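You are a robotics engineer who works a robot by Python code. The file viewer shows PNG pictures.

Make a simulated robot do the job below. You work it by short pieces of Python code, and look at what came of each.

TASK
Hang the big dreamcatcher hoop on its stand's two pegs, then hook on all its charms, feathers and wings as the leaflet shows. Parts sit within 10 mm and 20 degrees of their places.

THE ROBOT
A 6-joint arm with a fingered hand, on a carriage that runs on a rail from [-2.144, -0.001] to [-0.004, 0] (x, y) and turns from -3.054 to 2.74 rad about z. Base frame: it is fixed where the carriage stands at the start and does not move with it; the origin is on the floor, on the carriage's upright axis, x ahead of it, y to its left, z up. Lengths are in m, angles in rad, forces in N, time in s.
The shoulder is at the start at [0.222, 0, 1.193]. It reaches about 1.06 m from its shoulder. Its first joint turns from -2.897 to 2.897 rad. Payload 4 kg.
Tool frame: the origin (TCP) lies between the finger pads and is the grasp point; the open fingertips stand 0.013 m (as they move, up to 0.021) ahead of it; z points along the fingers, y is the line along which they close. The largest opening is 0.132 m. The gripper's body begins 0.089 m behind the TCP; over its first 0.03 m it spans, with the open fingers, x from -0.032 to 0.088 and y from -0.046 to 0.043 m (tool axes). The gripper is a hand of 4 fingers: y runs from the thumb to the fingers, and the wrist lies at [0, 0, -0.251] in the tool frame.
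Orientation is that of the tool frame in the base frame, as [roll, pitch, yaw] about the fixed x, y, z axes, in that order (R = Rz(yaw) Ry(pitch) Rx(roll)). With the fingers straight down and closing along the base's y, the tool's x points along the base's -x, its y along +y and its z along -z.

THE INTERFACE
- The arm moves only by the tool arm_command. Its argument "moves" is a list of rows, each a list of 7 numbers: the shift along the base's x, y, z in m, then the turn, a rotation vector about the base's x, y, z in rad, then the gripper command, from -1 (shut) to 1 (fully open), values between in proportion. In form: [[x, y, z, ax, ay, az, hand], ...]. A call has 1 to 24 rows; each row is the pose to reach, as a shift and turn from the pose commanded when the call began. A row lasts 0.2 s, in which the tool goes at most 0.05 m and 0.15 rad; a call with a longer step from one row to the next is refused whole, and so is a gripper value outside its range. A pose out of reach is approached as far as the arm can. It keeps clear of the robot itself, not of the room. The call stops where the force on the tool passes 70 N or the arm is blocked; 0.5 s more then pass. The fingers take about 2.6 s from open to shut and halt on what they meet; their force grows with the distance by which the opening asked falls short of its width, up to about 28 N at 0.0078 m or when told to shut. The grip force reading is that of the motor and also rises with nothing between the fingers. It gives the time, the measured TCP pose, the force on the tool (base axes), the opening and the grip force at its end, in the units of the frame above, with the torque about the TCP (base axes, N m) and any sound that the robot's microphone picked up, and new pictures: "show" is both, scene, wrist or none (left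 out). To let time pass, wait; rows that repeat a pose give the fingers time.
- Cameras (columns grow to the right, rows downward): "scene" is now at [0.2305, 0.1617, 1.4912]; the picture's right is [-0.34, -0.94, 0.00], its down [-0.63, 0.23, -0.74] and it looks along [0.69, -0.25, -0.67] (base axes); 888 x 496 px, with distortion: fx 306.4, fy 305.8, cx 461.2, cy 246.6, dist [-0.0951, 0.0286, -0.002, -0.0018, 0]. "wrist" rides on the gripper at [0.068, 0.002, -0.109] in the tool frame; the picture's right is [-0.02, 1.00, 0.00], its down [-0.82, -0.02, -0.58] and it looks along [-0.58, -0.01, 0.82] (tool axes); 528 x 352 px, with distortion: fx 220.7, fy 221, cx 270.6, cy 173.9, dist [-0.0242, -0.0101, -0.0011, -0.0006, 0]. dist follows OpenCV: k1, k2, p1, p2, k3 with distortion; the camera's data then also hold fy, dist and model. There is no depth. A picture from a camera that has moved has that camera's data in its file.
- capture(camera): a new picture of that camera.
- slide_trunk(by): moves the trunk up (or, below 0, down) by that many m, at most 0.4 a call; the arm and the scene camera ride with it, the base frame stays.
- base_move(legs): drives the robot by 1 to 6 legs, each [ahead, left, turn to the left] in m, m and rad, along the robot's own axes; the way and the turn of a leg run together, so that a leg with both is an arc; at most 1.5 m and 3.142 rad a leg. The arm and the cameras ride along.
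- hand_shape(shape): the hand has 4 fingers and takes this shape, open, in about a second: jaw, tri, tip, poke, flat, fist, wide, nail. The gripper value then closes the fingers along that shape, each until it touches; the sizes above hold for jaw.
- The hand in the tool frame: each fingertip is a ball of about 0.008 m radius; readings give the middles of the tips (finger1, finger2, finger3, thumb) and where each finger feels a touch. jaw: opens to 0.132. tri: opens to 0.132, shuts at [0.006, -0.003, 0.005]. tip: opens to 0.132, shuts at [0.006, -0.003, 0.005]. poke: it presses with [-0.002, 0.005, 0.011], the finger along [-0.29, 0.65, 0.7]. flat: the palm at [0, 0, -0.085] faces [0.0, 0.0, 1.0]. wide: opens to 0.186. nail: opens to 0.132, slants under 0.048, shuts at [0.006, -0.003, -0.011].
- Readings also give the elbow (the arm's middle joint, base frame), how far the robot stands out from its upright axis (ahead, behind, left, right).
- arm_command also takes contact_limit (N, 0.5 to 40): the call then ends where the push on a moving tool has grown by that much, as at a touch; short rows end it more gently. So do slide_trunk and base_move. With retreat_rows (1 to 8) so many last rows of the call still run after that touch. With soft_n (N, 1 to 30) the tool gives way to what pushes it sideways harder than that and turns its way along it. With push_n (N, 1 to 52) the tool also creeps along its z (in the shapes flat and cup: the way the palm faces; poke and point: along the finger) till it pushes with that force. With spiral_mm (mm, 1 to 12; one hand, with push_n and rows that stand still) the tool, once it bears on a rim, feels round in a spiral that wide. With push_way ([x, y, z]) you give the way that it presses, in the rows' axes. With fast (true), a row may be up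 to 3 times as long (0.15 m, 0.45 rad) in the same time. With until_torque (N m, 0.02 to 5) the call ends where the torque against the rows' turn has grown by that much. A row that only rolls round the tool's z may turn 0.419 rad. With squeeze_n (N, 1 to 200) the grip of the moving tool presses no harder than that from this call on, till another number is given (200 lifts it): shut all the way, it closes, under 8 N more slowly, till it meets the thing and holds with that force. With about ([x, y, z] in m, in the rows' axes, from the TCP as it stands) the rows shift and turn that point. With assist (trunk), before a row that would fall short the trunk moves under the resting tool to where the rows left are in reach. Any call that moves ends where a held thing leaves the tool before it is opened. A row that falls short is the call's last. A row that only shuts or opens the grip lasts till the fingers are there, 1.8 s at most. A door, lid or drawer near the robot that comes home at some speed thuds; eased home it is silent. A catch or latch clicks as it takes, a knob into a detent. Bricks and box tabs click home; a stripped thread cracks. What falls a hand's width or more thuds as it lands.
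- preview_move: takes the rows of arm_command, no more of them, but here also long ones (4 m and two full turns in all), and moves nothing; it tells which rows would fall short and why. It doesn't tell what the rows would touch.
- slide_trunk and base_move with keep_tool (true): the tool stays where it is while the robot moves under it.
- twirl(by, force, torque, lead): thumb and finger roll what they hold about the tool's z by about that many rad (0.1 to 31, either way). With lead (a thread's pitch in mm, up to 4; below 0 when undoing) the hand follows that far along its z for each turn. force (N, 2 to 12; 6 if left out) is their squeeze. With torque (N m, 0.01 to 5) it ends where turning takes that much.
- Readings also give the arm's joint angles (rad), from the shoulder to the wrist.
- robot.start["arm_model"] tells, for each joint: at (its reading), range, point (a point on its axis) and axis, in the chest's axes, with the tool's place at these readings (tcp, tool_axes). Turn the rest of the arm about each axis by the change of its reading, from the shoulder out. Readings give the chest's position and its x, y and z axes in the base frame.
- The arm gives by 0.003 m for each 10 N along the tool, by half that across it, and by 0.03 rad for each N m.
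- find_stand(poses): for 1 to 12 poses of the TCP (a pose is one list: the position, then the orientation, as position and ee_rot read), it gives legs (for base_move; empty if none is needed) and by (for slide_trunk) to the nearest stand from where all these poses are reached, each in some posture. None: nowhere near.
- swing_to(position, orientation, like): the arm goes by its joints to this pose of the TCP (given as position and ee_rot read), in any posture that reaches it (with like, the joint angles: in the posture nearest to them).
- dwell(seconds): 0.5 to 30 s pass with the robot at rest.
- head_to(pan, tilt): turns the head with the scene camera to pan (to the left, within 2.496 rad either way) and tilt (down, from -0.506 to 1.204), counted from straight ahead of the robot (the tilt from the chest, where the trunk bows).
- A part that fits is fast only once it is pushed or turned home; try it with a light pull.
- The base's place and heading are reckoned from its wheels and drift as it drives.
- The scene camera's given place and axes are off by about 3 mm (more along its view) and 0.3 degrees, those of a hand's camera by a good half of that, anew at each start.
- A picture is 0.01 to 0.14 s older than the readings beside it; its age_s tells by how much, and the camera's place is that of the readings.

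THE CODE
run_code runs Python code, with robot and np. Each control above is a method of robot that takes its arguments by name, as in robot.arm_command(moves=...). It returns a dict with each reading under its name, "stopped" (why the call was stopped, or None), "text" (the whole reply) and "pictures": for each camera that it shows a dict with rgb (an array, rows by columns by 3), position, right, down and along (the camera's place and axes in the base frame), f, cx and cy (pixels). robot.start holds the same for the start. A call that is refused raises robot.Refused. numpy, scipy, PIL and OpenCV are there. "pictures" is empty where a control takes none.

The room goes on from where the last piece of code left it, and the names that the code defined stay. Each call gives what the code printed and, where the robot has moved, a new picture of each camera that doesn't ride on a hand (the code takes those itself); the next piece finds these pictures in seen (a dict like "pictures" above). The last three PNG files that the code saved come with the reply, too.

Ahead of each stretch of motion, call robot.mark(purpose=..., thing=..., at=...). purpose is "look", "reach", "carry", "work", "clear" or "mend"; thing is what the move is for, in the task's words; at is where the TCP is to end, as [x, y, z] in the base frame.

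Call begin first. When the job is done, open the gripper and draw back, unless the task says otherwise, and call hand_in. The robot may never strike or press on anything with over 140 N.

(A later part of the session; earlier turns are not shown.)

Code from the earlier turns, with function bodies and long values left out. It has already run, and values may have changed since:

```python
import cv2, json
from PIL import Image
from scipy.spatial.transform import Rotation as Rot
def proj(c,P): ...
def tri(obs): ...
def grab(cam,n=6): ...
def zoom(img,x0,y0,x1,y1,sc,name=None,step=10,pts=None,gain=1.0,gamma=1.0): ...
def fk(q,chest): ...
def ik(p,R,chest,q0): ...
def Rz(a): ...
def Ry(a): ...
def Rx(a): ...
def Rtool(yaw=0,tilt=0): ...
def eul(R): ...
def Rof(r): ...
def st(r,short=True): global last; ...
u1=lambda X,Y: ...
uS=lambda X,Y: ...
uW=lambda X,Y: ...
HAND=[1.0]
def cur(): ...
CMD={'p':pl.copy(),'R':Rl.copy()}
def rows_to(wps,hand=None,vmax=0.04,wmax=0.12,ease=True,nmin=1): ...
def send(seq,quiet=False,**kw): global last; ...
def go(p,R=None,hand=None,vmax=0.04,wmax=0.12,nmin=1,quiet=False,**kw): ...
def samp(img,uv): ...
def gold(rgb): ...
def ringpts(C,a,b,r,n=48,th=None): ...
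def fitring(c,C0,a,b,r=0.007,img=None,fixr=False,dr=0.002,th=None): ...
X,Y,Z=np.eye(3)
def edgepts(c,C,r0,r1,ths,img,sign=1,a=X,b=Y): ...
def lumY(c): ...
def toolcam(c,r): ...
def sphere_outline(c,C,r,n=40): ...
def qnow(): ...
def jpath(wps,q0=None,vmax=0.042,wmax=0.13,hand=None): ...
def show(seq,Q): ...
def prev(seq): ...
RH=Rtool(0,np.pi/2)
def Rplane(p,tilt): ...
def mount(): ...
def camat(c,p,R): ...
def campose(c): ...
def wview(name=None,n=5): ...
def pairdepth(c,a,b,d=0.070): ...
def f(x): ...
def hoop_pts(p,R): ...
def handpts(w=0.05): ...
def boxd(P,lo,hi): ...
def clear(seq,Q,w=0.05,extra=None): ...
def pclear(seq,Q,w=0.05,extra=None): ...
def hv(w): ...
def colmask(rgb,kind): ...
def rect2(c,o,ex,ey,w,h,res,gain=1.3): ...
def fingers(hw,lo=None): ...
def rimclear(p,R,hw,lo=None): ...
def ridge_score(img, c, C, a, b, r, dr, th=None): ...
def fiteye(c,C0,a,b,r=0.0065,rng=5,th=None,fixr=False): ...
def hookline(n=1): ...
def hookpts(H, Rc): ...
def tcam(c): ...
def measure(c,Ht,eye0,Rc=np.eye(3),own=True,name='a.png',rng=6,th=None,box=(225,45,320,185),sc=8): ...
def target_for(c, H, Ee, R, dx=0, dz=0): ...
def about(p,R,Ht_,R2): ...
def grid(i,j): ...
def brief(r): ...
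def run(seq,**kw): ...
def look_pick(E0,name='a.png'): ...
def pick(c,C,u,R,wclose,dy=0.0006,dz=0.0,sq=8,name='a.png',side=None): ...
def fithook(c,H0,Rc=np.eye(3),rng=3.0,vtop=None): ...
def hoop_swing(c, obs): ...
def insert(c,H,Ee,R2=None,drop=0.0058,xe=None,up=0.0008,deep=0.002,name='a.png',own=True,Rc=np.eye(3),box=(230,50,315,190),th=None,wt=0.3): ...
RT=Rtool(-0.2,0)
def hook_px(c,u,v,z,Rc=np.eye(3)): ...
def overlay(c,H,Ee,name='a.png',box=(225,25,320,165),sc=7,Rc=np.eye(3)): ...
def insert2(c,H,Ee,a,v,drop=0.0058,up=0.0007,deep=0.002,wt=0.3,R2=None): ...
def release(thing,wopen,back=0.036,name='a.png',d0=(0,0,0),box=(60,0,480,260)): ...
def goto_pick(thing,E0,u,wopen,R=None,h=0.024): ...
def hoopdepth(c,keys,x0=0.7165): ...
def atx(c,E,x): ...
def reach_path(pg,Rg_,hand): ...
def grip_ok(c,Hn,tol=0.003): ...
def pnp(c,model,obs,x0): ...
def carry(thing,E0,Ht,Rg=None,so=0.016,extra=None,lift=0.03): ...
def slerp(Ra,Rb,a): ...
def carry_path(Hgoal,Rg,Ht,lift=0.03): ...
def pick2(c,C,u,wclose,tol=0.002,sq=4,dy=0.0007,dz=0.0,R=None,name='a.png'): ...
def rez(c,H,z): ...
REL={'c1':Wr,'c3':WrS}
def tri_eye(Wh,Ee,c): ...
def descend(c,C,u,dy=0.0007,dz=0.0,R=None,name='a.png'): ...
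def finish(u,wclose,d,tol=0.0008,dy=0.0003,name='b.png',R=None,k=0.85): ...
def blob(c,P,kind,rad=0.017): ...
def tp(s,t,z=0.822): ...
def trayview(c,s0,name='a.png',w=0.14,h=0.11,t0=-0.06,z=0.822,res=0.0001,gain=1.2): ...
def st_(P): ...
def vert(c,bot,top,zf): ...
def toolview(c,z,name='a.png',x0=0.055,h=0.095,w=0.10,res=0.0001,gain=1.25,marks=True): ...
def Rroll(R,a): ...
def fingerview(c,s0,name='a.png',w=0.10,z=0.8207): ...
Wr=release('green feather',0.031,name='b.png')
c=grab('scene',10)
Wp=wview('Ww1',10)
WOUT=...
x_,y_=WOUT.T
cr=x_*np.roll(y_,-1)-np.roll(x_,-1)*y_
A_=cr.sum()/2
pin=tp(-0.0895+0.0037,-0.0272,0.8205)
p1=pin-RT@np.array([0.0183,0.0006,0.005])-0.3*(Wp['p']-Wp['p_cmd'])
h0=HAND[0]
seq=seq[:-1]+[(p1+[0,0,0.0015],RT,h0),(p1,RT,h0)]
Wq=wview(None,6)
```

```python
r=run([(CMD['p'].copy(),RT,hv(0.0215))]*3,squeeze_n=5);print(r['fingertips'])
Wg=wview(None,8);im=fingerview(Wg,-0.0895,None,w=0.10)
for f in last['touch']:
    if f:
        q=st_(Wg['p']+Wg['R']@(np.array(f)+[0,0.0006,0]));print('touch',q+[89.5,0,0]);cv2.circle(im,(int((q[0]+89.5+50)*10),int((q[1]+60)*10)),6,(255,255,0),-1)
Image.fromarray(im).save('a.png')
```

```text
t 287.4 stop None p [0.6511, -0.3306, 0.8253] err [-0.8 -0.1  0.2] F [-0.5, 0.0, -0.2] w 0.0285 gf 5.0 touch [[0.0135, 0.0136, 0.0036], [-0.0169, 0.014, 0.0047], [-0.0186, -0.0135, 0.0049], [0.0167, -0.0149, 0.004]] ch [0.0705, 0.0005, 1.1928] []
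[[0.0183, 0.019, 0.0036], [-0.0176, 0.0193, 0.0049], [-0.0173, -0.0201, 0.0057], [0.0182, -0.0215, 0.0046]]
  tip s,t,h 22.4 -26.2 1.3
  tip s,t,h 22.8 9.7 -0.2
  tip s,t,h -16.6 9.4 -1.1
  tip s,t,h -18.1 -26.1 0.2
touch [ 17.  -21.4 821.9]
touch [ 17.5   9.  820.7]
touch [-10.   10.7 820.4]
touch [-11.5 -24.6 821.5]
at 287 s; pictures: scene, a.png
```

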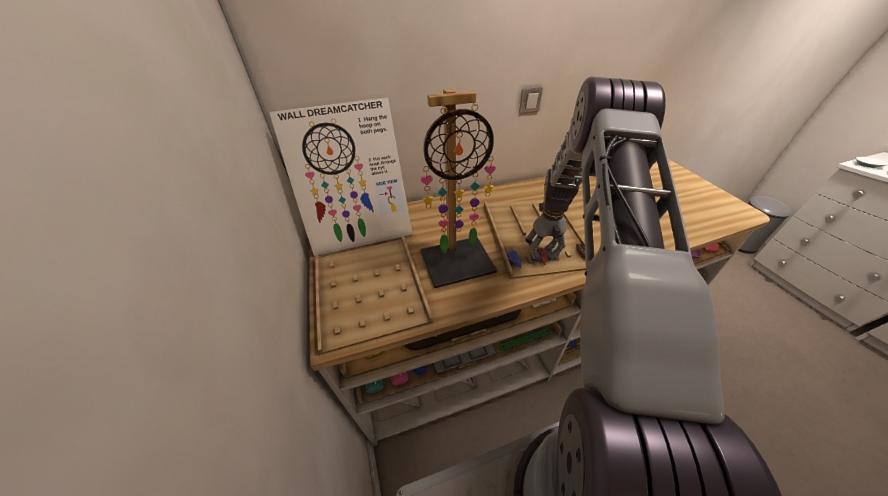

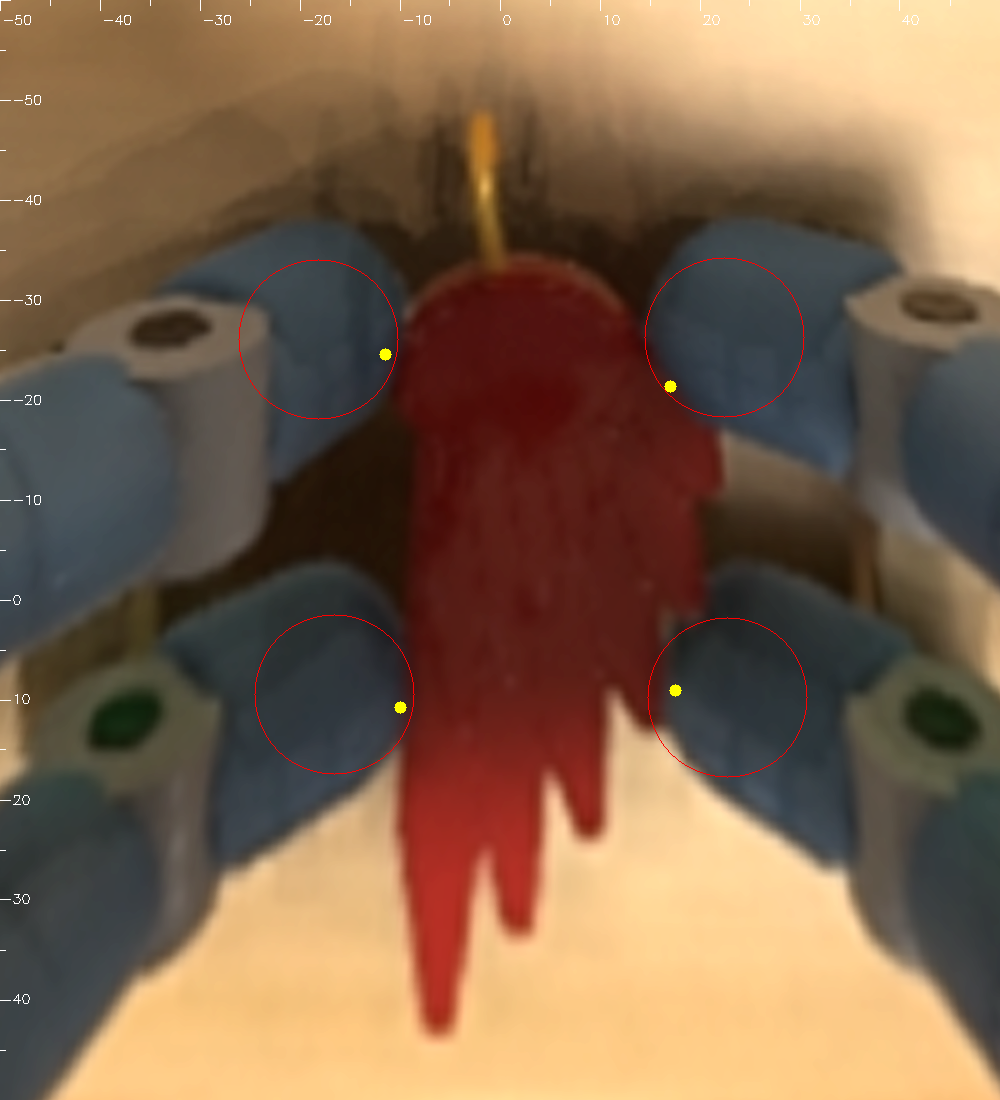

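```python
def Rv(ax,deg): return Rot.from_rotvec(np.array(ax,float)*np.radians(deg)).as_matrix()
Rcw=Rv(Z,-6.5)
H,_=measure(Wg,np.array([0.0378,-0.0039,0.0072]),None,Rc=Rcw,own=False,name='a.png',box=(215,50,325,200),sc=5)
Ht=H.copy()
E0=np.array([0.716,0.0157,1.043]);obs=[]
for k in ['c1','c2','c3b','c4']:
    Eo,ro,so_=fiteye(REL[k],E0,Y,Z,rng=4);print(k,Eo,round(ro,4),round(so_,2))
    if so_>0.35: obs.append((REL[k],*proj(REL[k],Eo)[0]))
print(tri(obs))
def fingerpts(tips):
    P=[]
    for f in tips:
        d=np.array([0,np.sign(f[1])*np.sin(np.radians(42)),-np.cos(np.radians(42))])
        P+=[np.array(f)+d*s for s in np.arange(0.002,0.045,0.003)]
    return np.array(P)
def colpts(y,items):
    P=[]
    for kind,z in items:
        a=np.linspace(0,2*np.pi,40)
        if kind=='disc': o=np.c_[0.0128*np.cos(a),0.0128*np.sin(a)];th=0.0027
        elif kind=='eye': o=np.c_[0.0075*np.cos(a),0.0075*np.sin(a)];th=0.001
        elif kind=='heart': o=np.array([(s*x,v) for s in(-1,1) for x,v in[(0.007,0.008),(0.012,0.006),(0.0145,0.001),(0.014,-0.003),(0.011,-0.008),(0.007,-0.012),(0,-0.018)]]);th=0.0027
        elif kind=='feather': o=np.array([(s*x,-v) for s in(-1,1) for x,v in[(0.006,0),(0.0085,0.005),(0.0105,0.013),(0.012,0.022),(0.0128,0.031),(0.012,0.041),(0.010,0.05),(0.007,0.06),(0,0.072)]]);th=0.0025
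        for dx in(-th,th): P+=[[0.7175+dx,y+u,z+v] for u,v in o]
    return np.array(P)
COL2=colpts(-0.024,[('eye',1.056),('disc',1.0243),('eye',1.004),('heart',0.978),('eye',0.952),('feather',0.9335)])
def fclear(Hw,R,Ht,tips,N):
    P=(fingerpts(tips)-Ht)@R.T+Hw;D=np.linalg.norm(P[:,None]-N[None],axis=2).min(1).reshape(4,-1).min(1)-0.010;return (D*1e3).round(1)
tips=np.array(last['fingertips'])+[0,0.0006,0]
topen=tips.copy();topen[:,1]=np.sign(tips[:,1])*0.025+0.0006
def Rhang(pitch,yaw,roll,Rc): return Rv(Z,yaw)@Rv(Y,pitch)@Rv(X,roll)@RH@Rc.T
for pyr in[(0,0,0),(15,0,0),(15,-6,3),(20,-6,4),(18,0,6),(22,0,4)]:
    R=Rhang(*pyr,Rcw);print(pyr,'thread',fclear(E0+[0.002,0,0],R,Ht,tips,COL2),'low',fclear(E0+[0.001,0,-0.006],R,Ht,tips,COL2))
for pyr,dy,dx in[((0,0,0),0.006,0),((6,-3,2),0.006,0),((8,-3,2),0.004,-0.003),((10,0,2),0.004,-0.002),((12,0,3),0.002,-0.002)]:
    R=Rhang(*pyr,Rcw);print(pyr,dy,dx,'release',fclear(E0+[dx,dy,-0.006],R,Ht,topen,COL2))
```

```text
top px [258.8  87.7]
hook [ 0.037  -0.0045  0.0072] dH mm [-0.8 -0.6  0. ] scores 0.83 0.32
c1 [0.716  0.0145 1.0432] 0.0064 0.4
c2 [0.716  0.0138 1.043 ] 0.0064 0.52
c3b [0.716  0.0145 1.0423] 0.0064 0.4
c4 [0.716  0.0151 1.0422] 0.0062 0.55
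(array([0.7157, 0.0143, 1.0427]), [array([0.26, 0.8 ]), array([-0.82,  0.51]), array([-0.08, -0.71]), array([ 0.5 , -0.75])])
(0, 0, 0) thread [-5.6 -3.2 39.  36.7] low [-3.4 -4.6 37.9 36.8]
(15, 0, 0) thread [-1.8  8.  41.4 37.1] low [-0.3  7.7 40.3 37.1]
(15, -6, 3) thread [ 1.7 12.  45.1 38.5] low [ 3.3 11.3 43.9 38.4]
(20, -6, 4) thread [ 3.5 16.9 47.7 39. ] low [ 5.  16.3 46.4 38.8]
(18, 0, 6) thread [ 1.  13.9 47.8 38.9] low [ 2.7 13.1 46.5 38.7]
(22, 0, 4) thread [ 1.5 16.1 47.4 38.5] low [ 2.9 15.7 46.1 38.3]
(0, 0, 0) 0.006 0 release [-2.6 -3.7 48.8 46.3]
(6, -3, 2) 0.006 0 release [ 0.8  3.2 51.4 47.1]
(8, -3, 2) 0.004 -0.003 release [ 2.9  6.4 50.2 45.4]
(10, 0, 2) 0.004 -0.002 release [ 1.1  6.  50.2 45.2]
(12, 0, 3) 0.002 -0.002 release [ 1.4  7.6 49.6 43.5]
at 287 s; pictures: a.png
```

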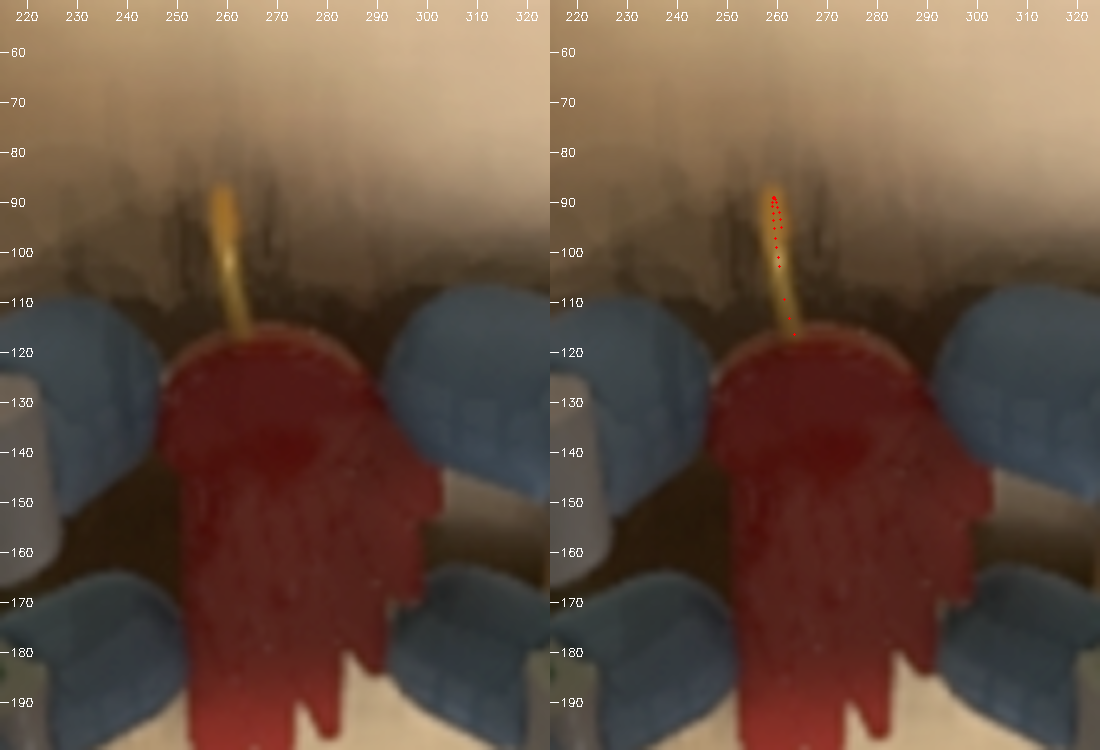

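```python
E0=np.array([0.7157,0.0143,1.0427])
Rg=Rhang(17,-6,4,Rcw)
WEX=np.array([[-0.052,-0.009,0.007,0.004],[0.005,0.02,0.007,0.004]])
Wh=carry('red wing',E0,Ht,Rg=Rg,so=0.018,extra=WEX)
print(last['joint angles'],last['touch'])
H,Ee=measure(Wh,Ht,E0,Rc=Rcw,box=(218,45,308,185),sc=7,own=False)
for k in ['c2','c3b','c4']: P=tri_eye(Wh,Ee,REL[k])
Image.fromarray(cv2.resize(Wh['rgb'],None,fx=2.5,fy=2.5,interpolation=cv2.INTER_CUBIC)).save('b.png')
```

```text
18 every row is in reach fi dream [105, 102, 90, 84, 71, 61, 58, 53, 47, 38, 35, 31, 29, 31, 16, 4]
t 291.4 stop None p [0.6824, 0.0182, 1.0142] err [ 1.2 -2.  -0.3] F [-0.2, 0.0, -0.4] w 0.0284 gf 5.2 touch [[0.0146, 0.0136, 0.0042], [-0.0165, 0.0138, 0.0053], [-0.0173, -0.0148, 0.0049], [0.017, -0.015, 0.0045]] ch [0.0706, 0.0005, 1.1928] []
[[0.0183, 0.019, 0.0036], [-0.0176, 0.0193, 0.0049], [-0.0173, -0.0201, 0.0057], [0.0182, -0.0215, 0.0046]]
pose-cmd [ 0.6 -2.1 -0.8] [ 1.2 -2.  -0.3]
[-0.115, 0.792, 0.0, 2.337, 0.215, -1.269, 1.752] [[0.0146, 0.0136, 0.0042], [-0.0165, 0.0138, 0.0053], [-0.0173, -0.0148, 0.0049], [0.017, -0.015, 0.0045]]
  top px [259.   87.6]
hook [ 0.037  -0.0044  0.0072] dH mm [0.  0.1 0. ] scores 0.43 0.29
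target eye [0.7157 0.014  1.0415] 0.0065 0.28 shift mm [ 0.  -0.3 -1.2]
eye-hook mm [16.4  0.  -6.1]
tri [0.7135 0.0136 1.0432] [array([ 0.53, -0.9 ]), array([-0.64,  0.65])] 0.52
tri [0.7146 0.0139 1.0423] [array([ 0.12, -0.37]), array([-0.18,  0.3 ])] 0.4
tri [0.7145 0.014  1.0424] [array([ 0.02, -0.34]), array([-0.07,  0.27])] 0.55
at 291 s; pictures: scene, a.png, b.png
```

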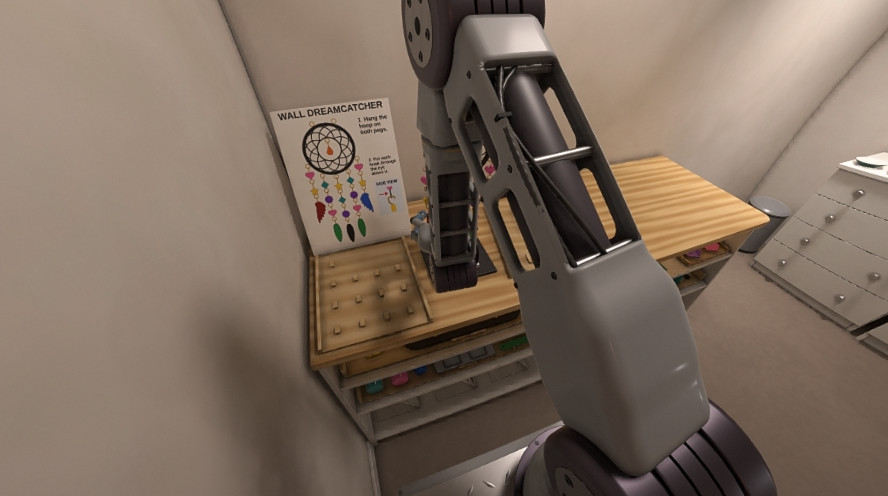

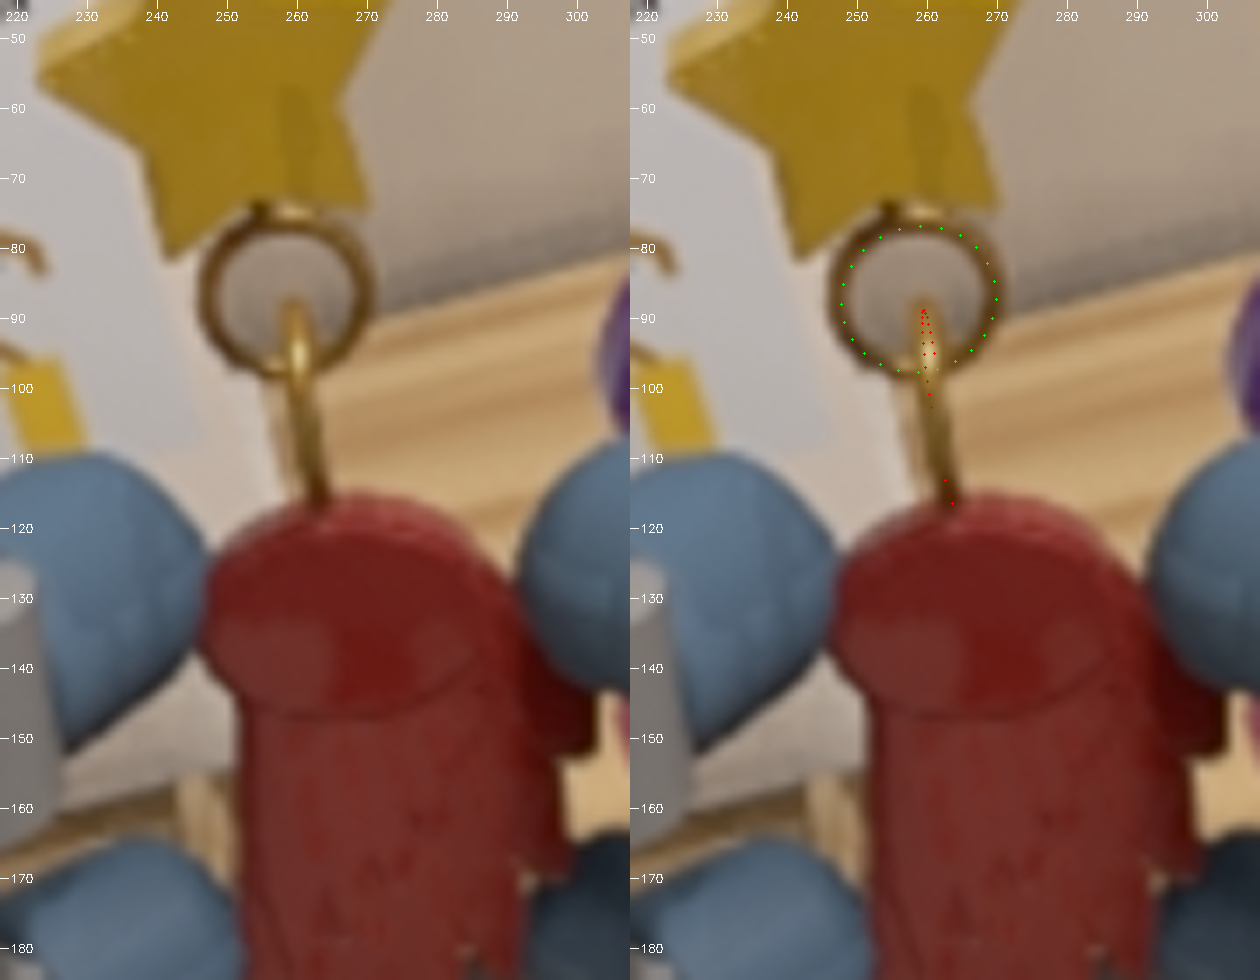

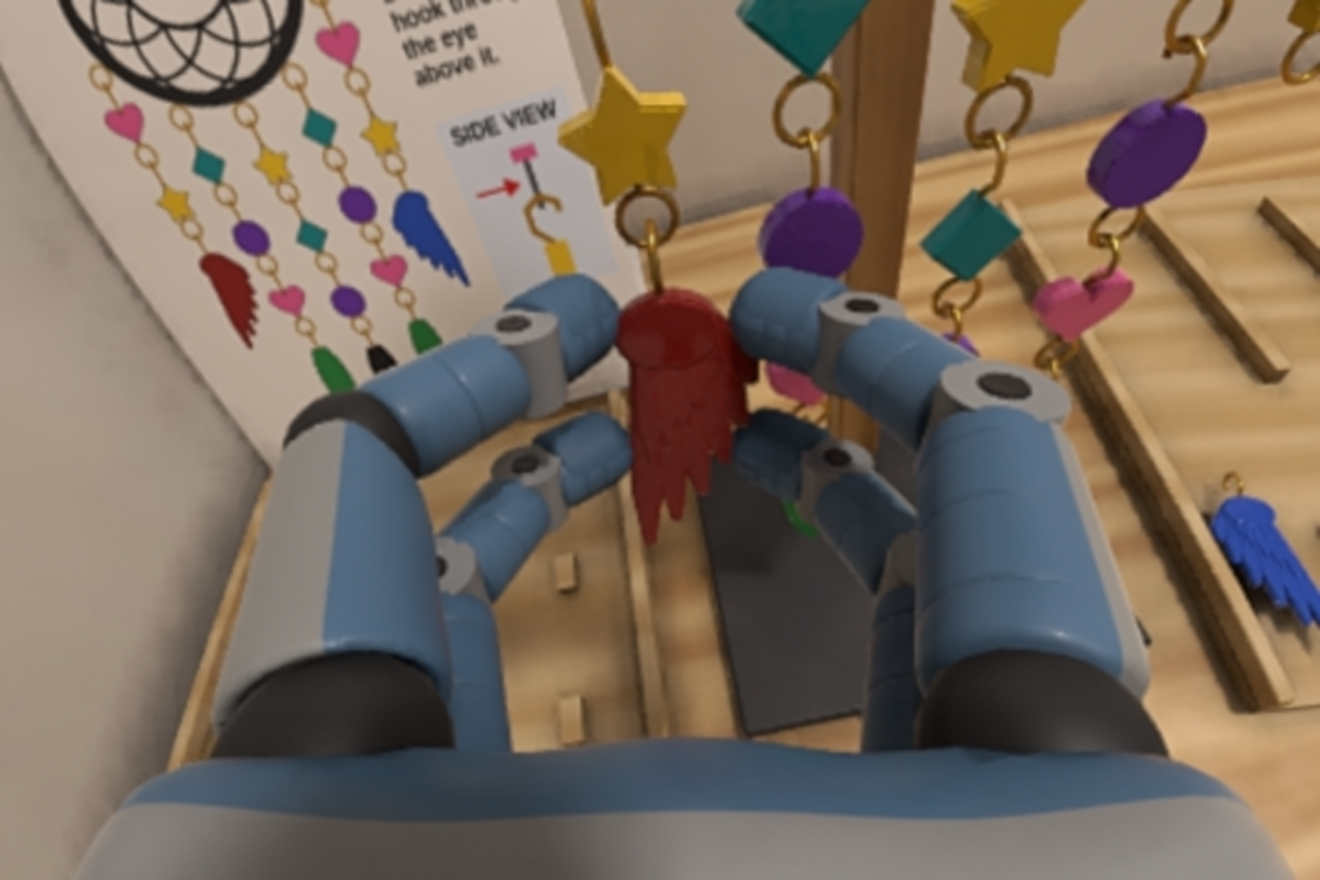

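```python
Ee=atx(Wh,Ee,0.7147);F_=Rg@Rcw
R2=Rhang(11,-5,3,Rcw)
Wi=insert2(Wh,H,Ee,F_[:,2],F_[:,0],drop=0.0056,up=0.0005,deep=0.0012,R2=R2)
_=measure(Wi,H,Ee,Rc=Rcw,box=(218,35,308,175),sc=7,rng=4,own=False);print(last['touch'])
Image.fromarray(cv2.resize(Wi['rgb'],None,fx=2.5,fy=2.5,interpolation=cv2.INTER_CUBIC)).save('b.png')
```

```text
t 293.3 stop None p [0.702, 0.016, 1.0016] err [ 0.8 -1.9  0.4] F [-0.1, -0.7, -0.3] w 0.0268 gf 5.2 touch [[0.0137, 0.0142, 0.0049], [-0.0162, 0.0146, 0.005], [-0.0181, -0.0137, 0.0049], [0.0165, -0.0147, 0.0046]] ch [0.0705, 0.0004, 1.1929] []
  top px [259.4  87.2]
hook [ 0.0372 -0.0042  0.0072] dH mm [0.2 0.2 0. ] scores 0.43 0.22
target eye [0.7147 0.0135 1.0424] 0.0064 0.44 shift mm [ 0.  -0.6  0.4]
eye-hook mm [-0.9  0.   5.5]
[[0.0137, 0.0142, 0.0049], [-0.0162, 0.0146, 0.005], [-0.0181, -0.0137, 0.0049], [0.0165, -0.0147, 0.0046]]
at 293 s; pictures: scene, a.png, b.png
```

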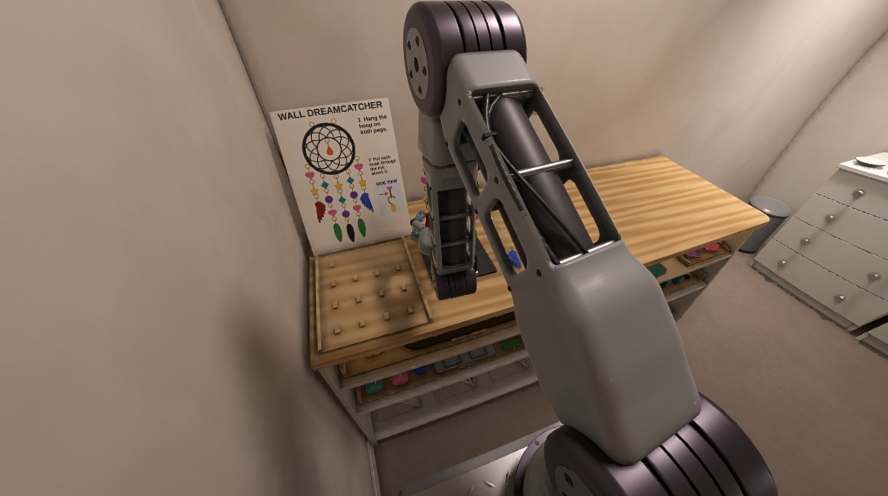

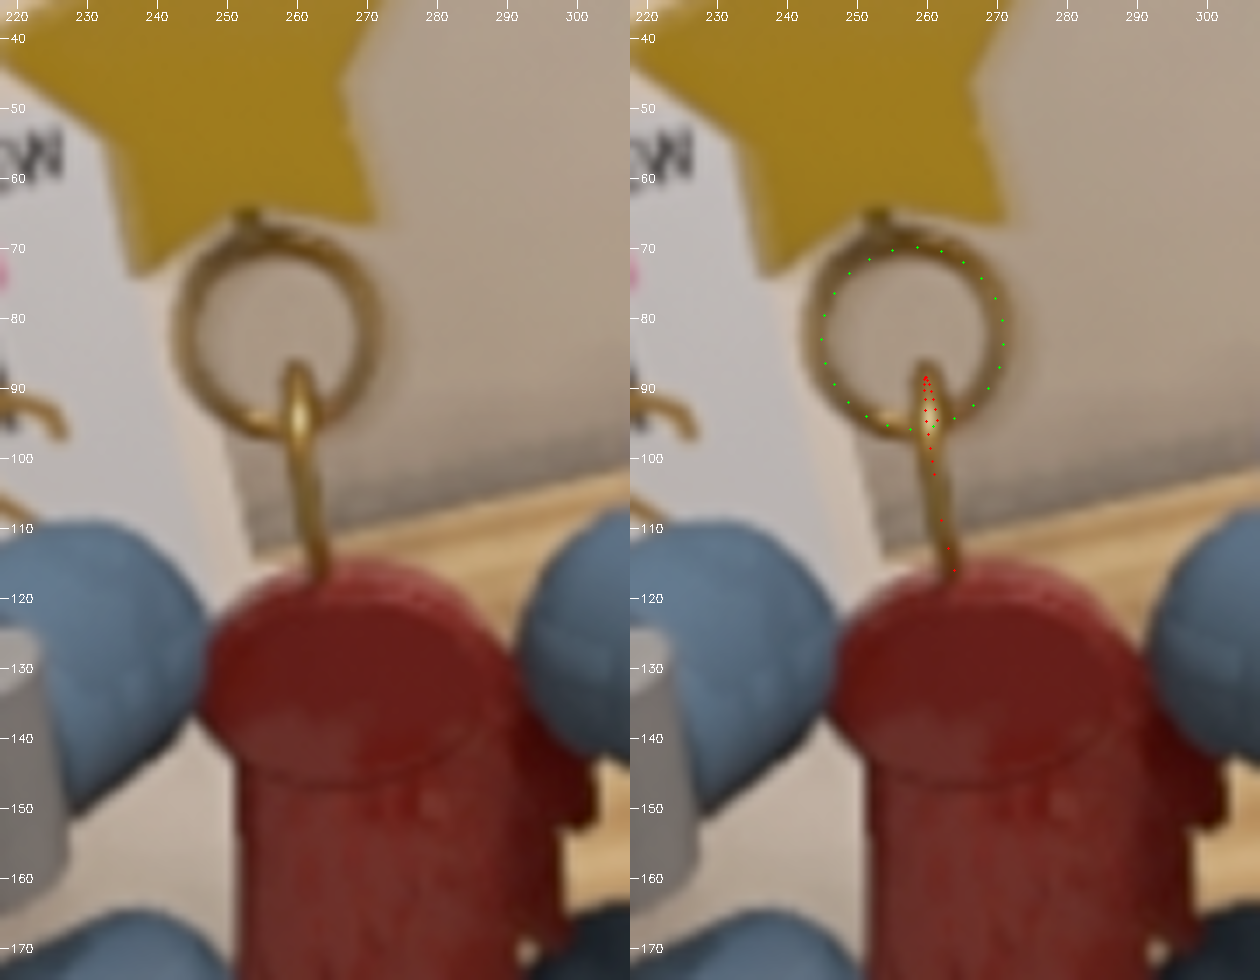

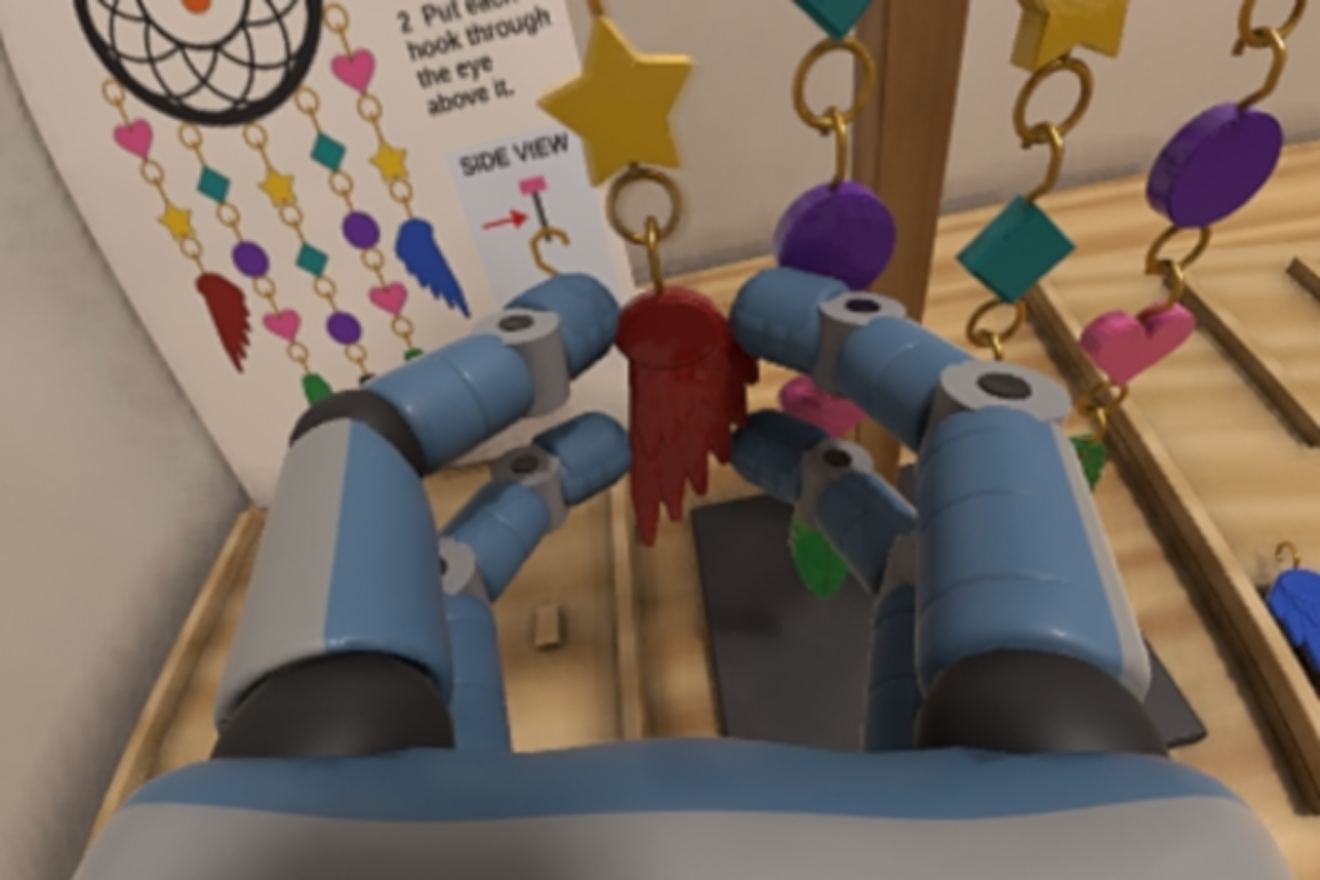

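```python
Wi=wview(None,8)
_=measure(Wi,H,Ee,Rc=Rcw,box=(228,50,298,130),sc=10,rng=4,own=False);print(last['t'])
```

```text
top px [259.2  87.2]
hook [ 0.0372 -0.0043  0.0072] dH mm [0.2 0.1 0. ] scores 0.34 0.21
target eye [0.7147 0.0138 1.0426] 0.0064 0.65 shift mm [ 0.  -0.2  0.6]
eye-hook mm [-0.9  0.3  5.7]
293.3
at 293 s; pictures: a.png
```

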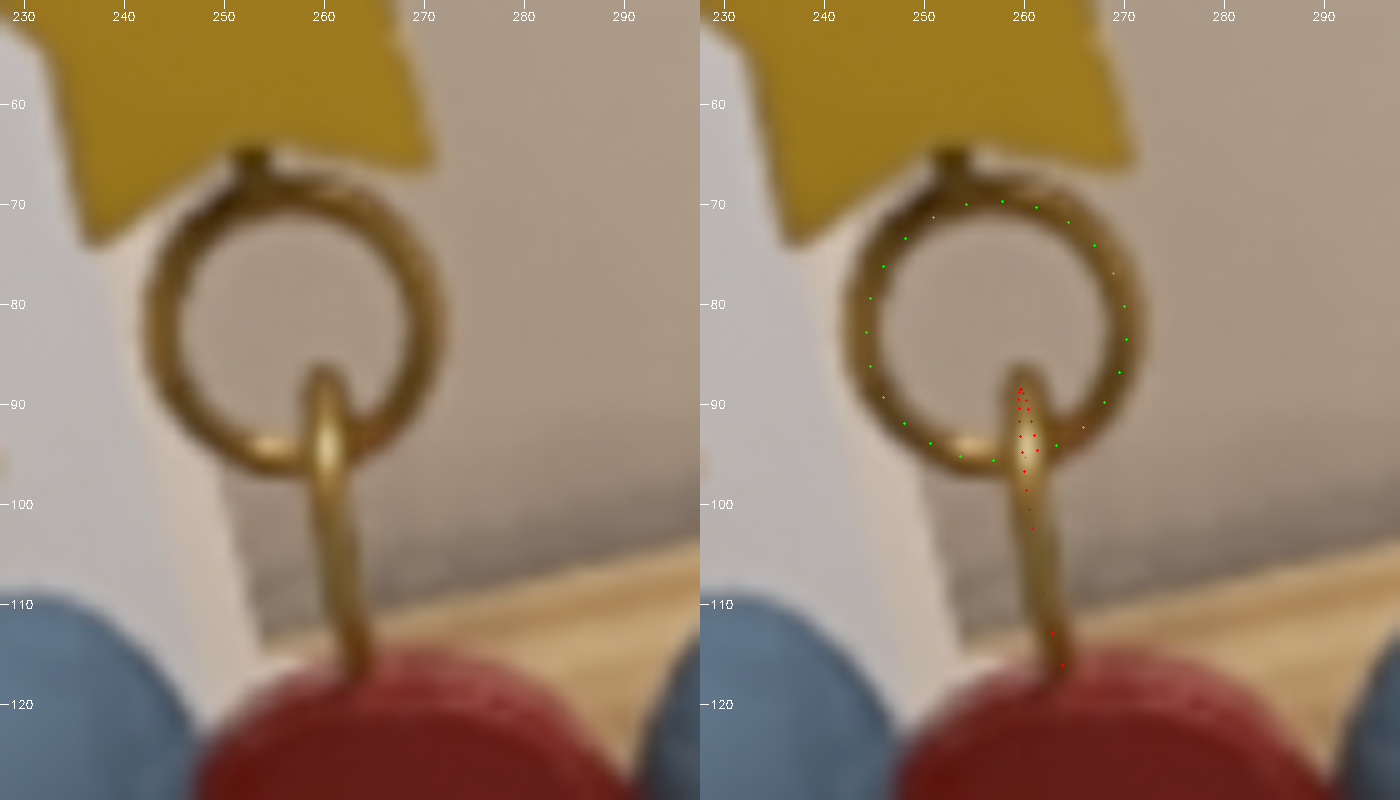

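```python
p1=CMD['p']+[-0.002,0.0045,-0.0004];R=CMD['R'].copy()
run([((CMD['p']+p1)/2,R,HAND[0]),(p1,R,HAND[0])])
Wi=wview(None,6)
_=measure(Wi,H,Ee+[-0.001,0.003,0],Rc=Rcw,box=(228,50,298,130),sc=10,rng=4,own=False)
```

```text
t 294.0 stop None p [0.6987, 0.0212, 1.0002] err [-0.5 -1.2 -0.6] F [-0.5, -0.1, 0.2] w 0.0268 gf 5.1 touch [[0.0144, 0.0139, 0.0043], [-0.0167, 0.014, 0.0056], [-0.0177, -0.0141, 0.0055], [0.0166, -0.0154, 0.0046]] ch [0.0705, 0.0005, 1.1929] []
  top px [259.   87.2]
hook [ 0.0373 -0.0044  0.0072] dH mm [ 0.2 -0.   0. ] scores 0.45 0.23
target eye [0.7137 0.0171 1.0414] 0.0066 0.72 shift mm [ 0.   0.1 -0.6]
eye-hook mm [ 1.3 -1.6  5.2]
at 294 s; pictures: scene, a.png
```

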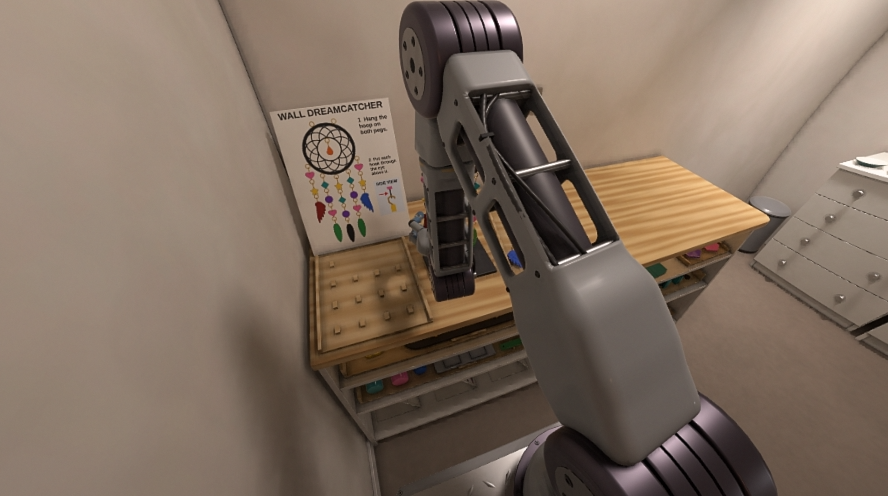

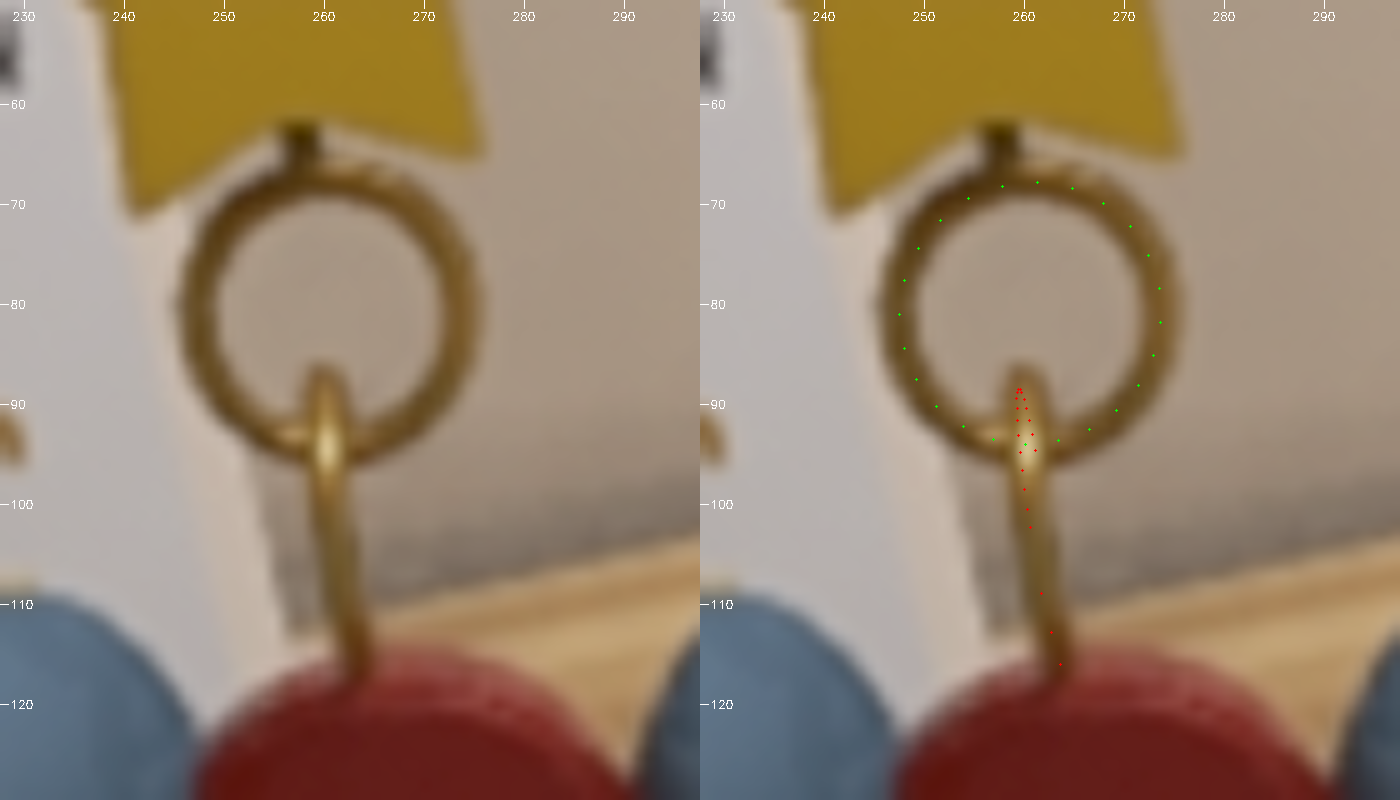

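```python
Wr=release('red wing',0.035,back=0.04,name='b.png');REL['c1b']=Wr
print(last.get('touch'))
```

```text
t 296.2 stop None p [0.6578, 0.0232, 1.0049] err [-1.6 -0.9  0.3] F [0.7, -0.9, -1.1] w 0.0358 gf 0.0 touch None ch [0.0705, 0.0005, 1.1929] []
None
at 296 s; pictures: scene, b.png
```

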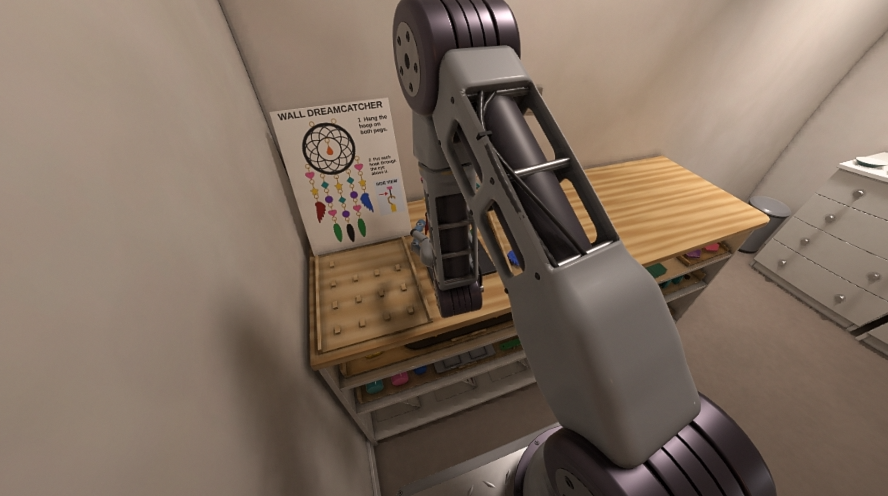

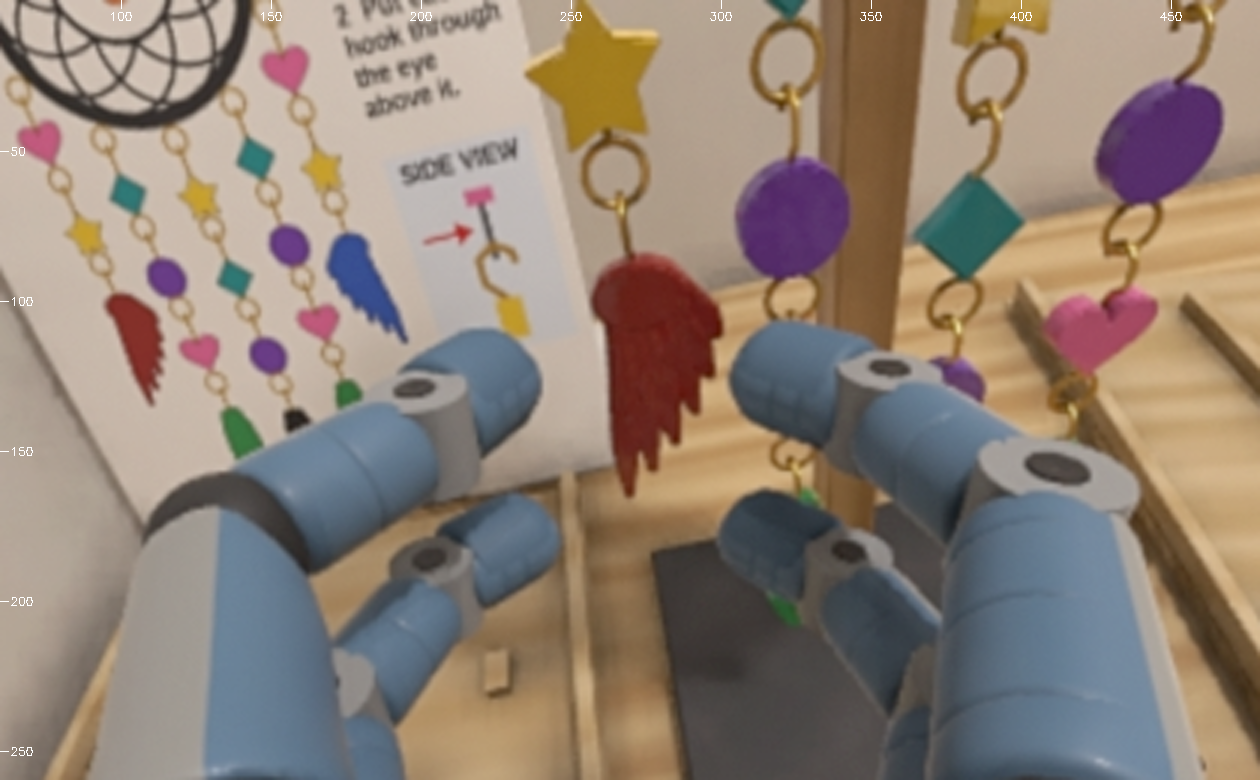

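```python
Rb=Rroll(RT,np.radians(-8))
goto_pick('black feather',tp(0.0434-0.0006,-0.0195,0.8207),0.0,0.024,R=Rb,h=0.015)
Wp=wview('Wb1',10);print((Wp['p']-Wp['p_cmd'])*1e3,last['fingertips'])
_=fingerview(Wp,0.045,w=0.10)
_=trayview(Wp,0.045,'b.png',w=0.10,z=0.8192,gain=1.6,t0=-0.08,h=0.15)
Image.fromarray(cv2.resize(Wp['rgb'],None,fx=2.5,fy=2.5,interpolation=cv2.INTER_CUBIC)).save('c.png')
```

```text
16 every row is in reach fi {'dream': 31, 'table': -2}
t 299.9 stop None p [0.6201, -0.4559, 0.8411] err [ 1.3 -0.4  0.4] F [0.1, -0.4, 0.1] w 0.0223 gf 0.1 touch None ch [0.0704, 0.0005, 1.1929] []
[0.7794 0.1639 0.6502] [[0.0184, 0.0207, 0.0051], [-0.0178, 0.0205, 0.0051], [-0.0189, -0.0194, 0.0055], [0.0182, -0.0203, 0.0064]]
  tip s,t,h 18.5 -20.4 18.5
  tip s,t,h 18.4 15.8 18.3
  tip s,t,h -21.1 17.0 12.6
  tip s,t,h -21.9 -20.1 11.7
at 300 s; pictures: scene, a.png, b.png, c.png
```

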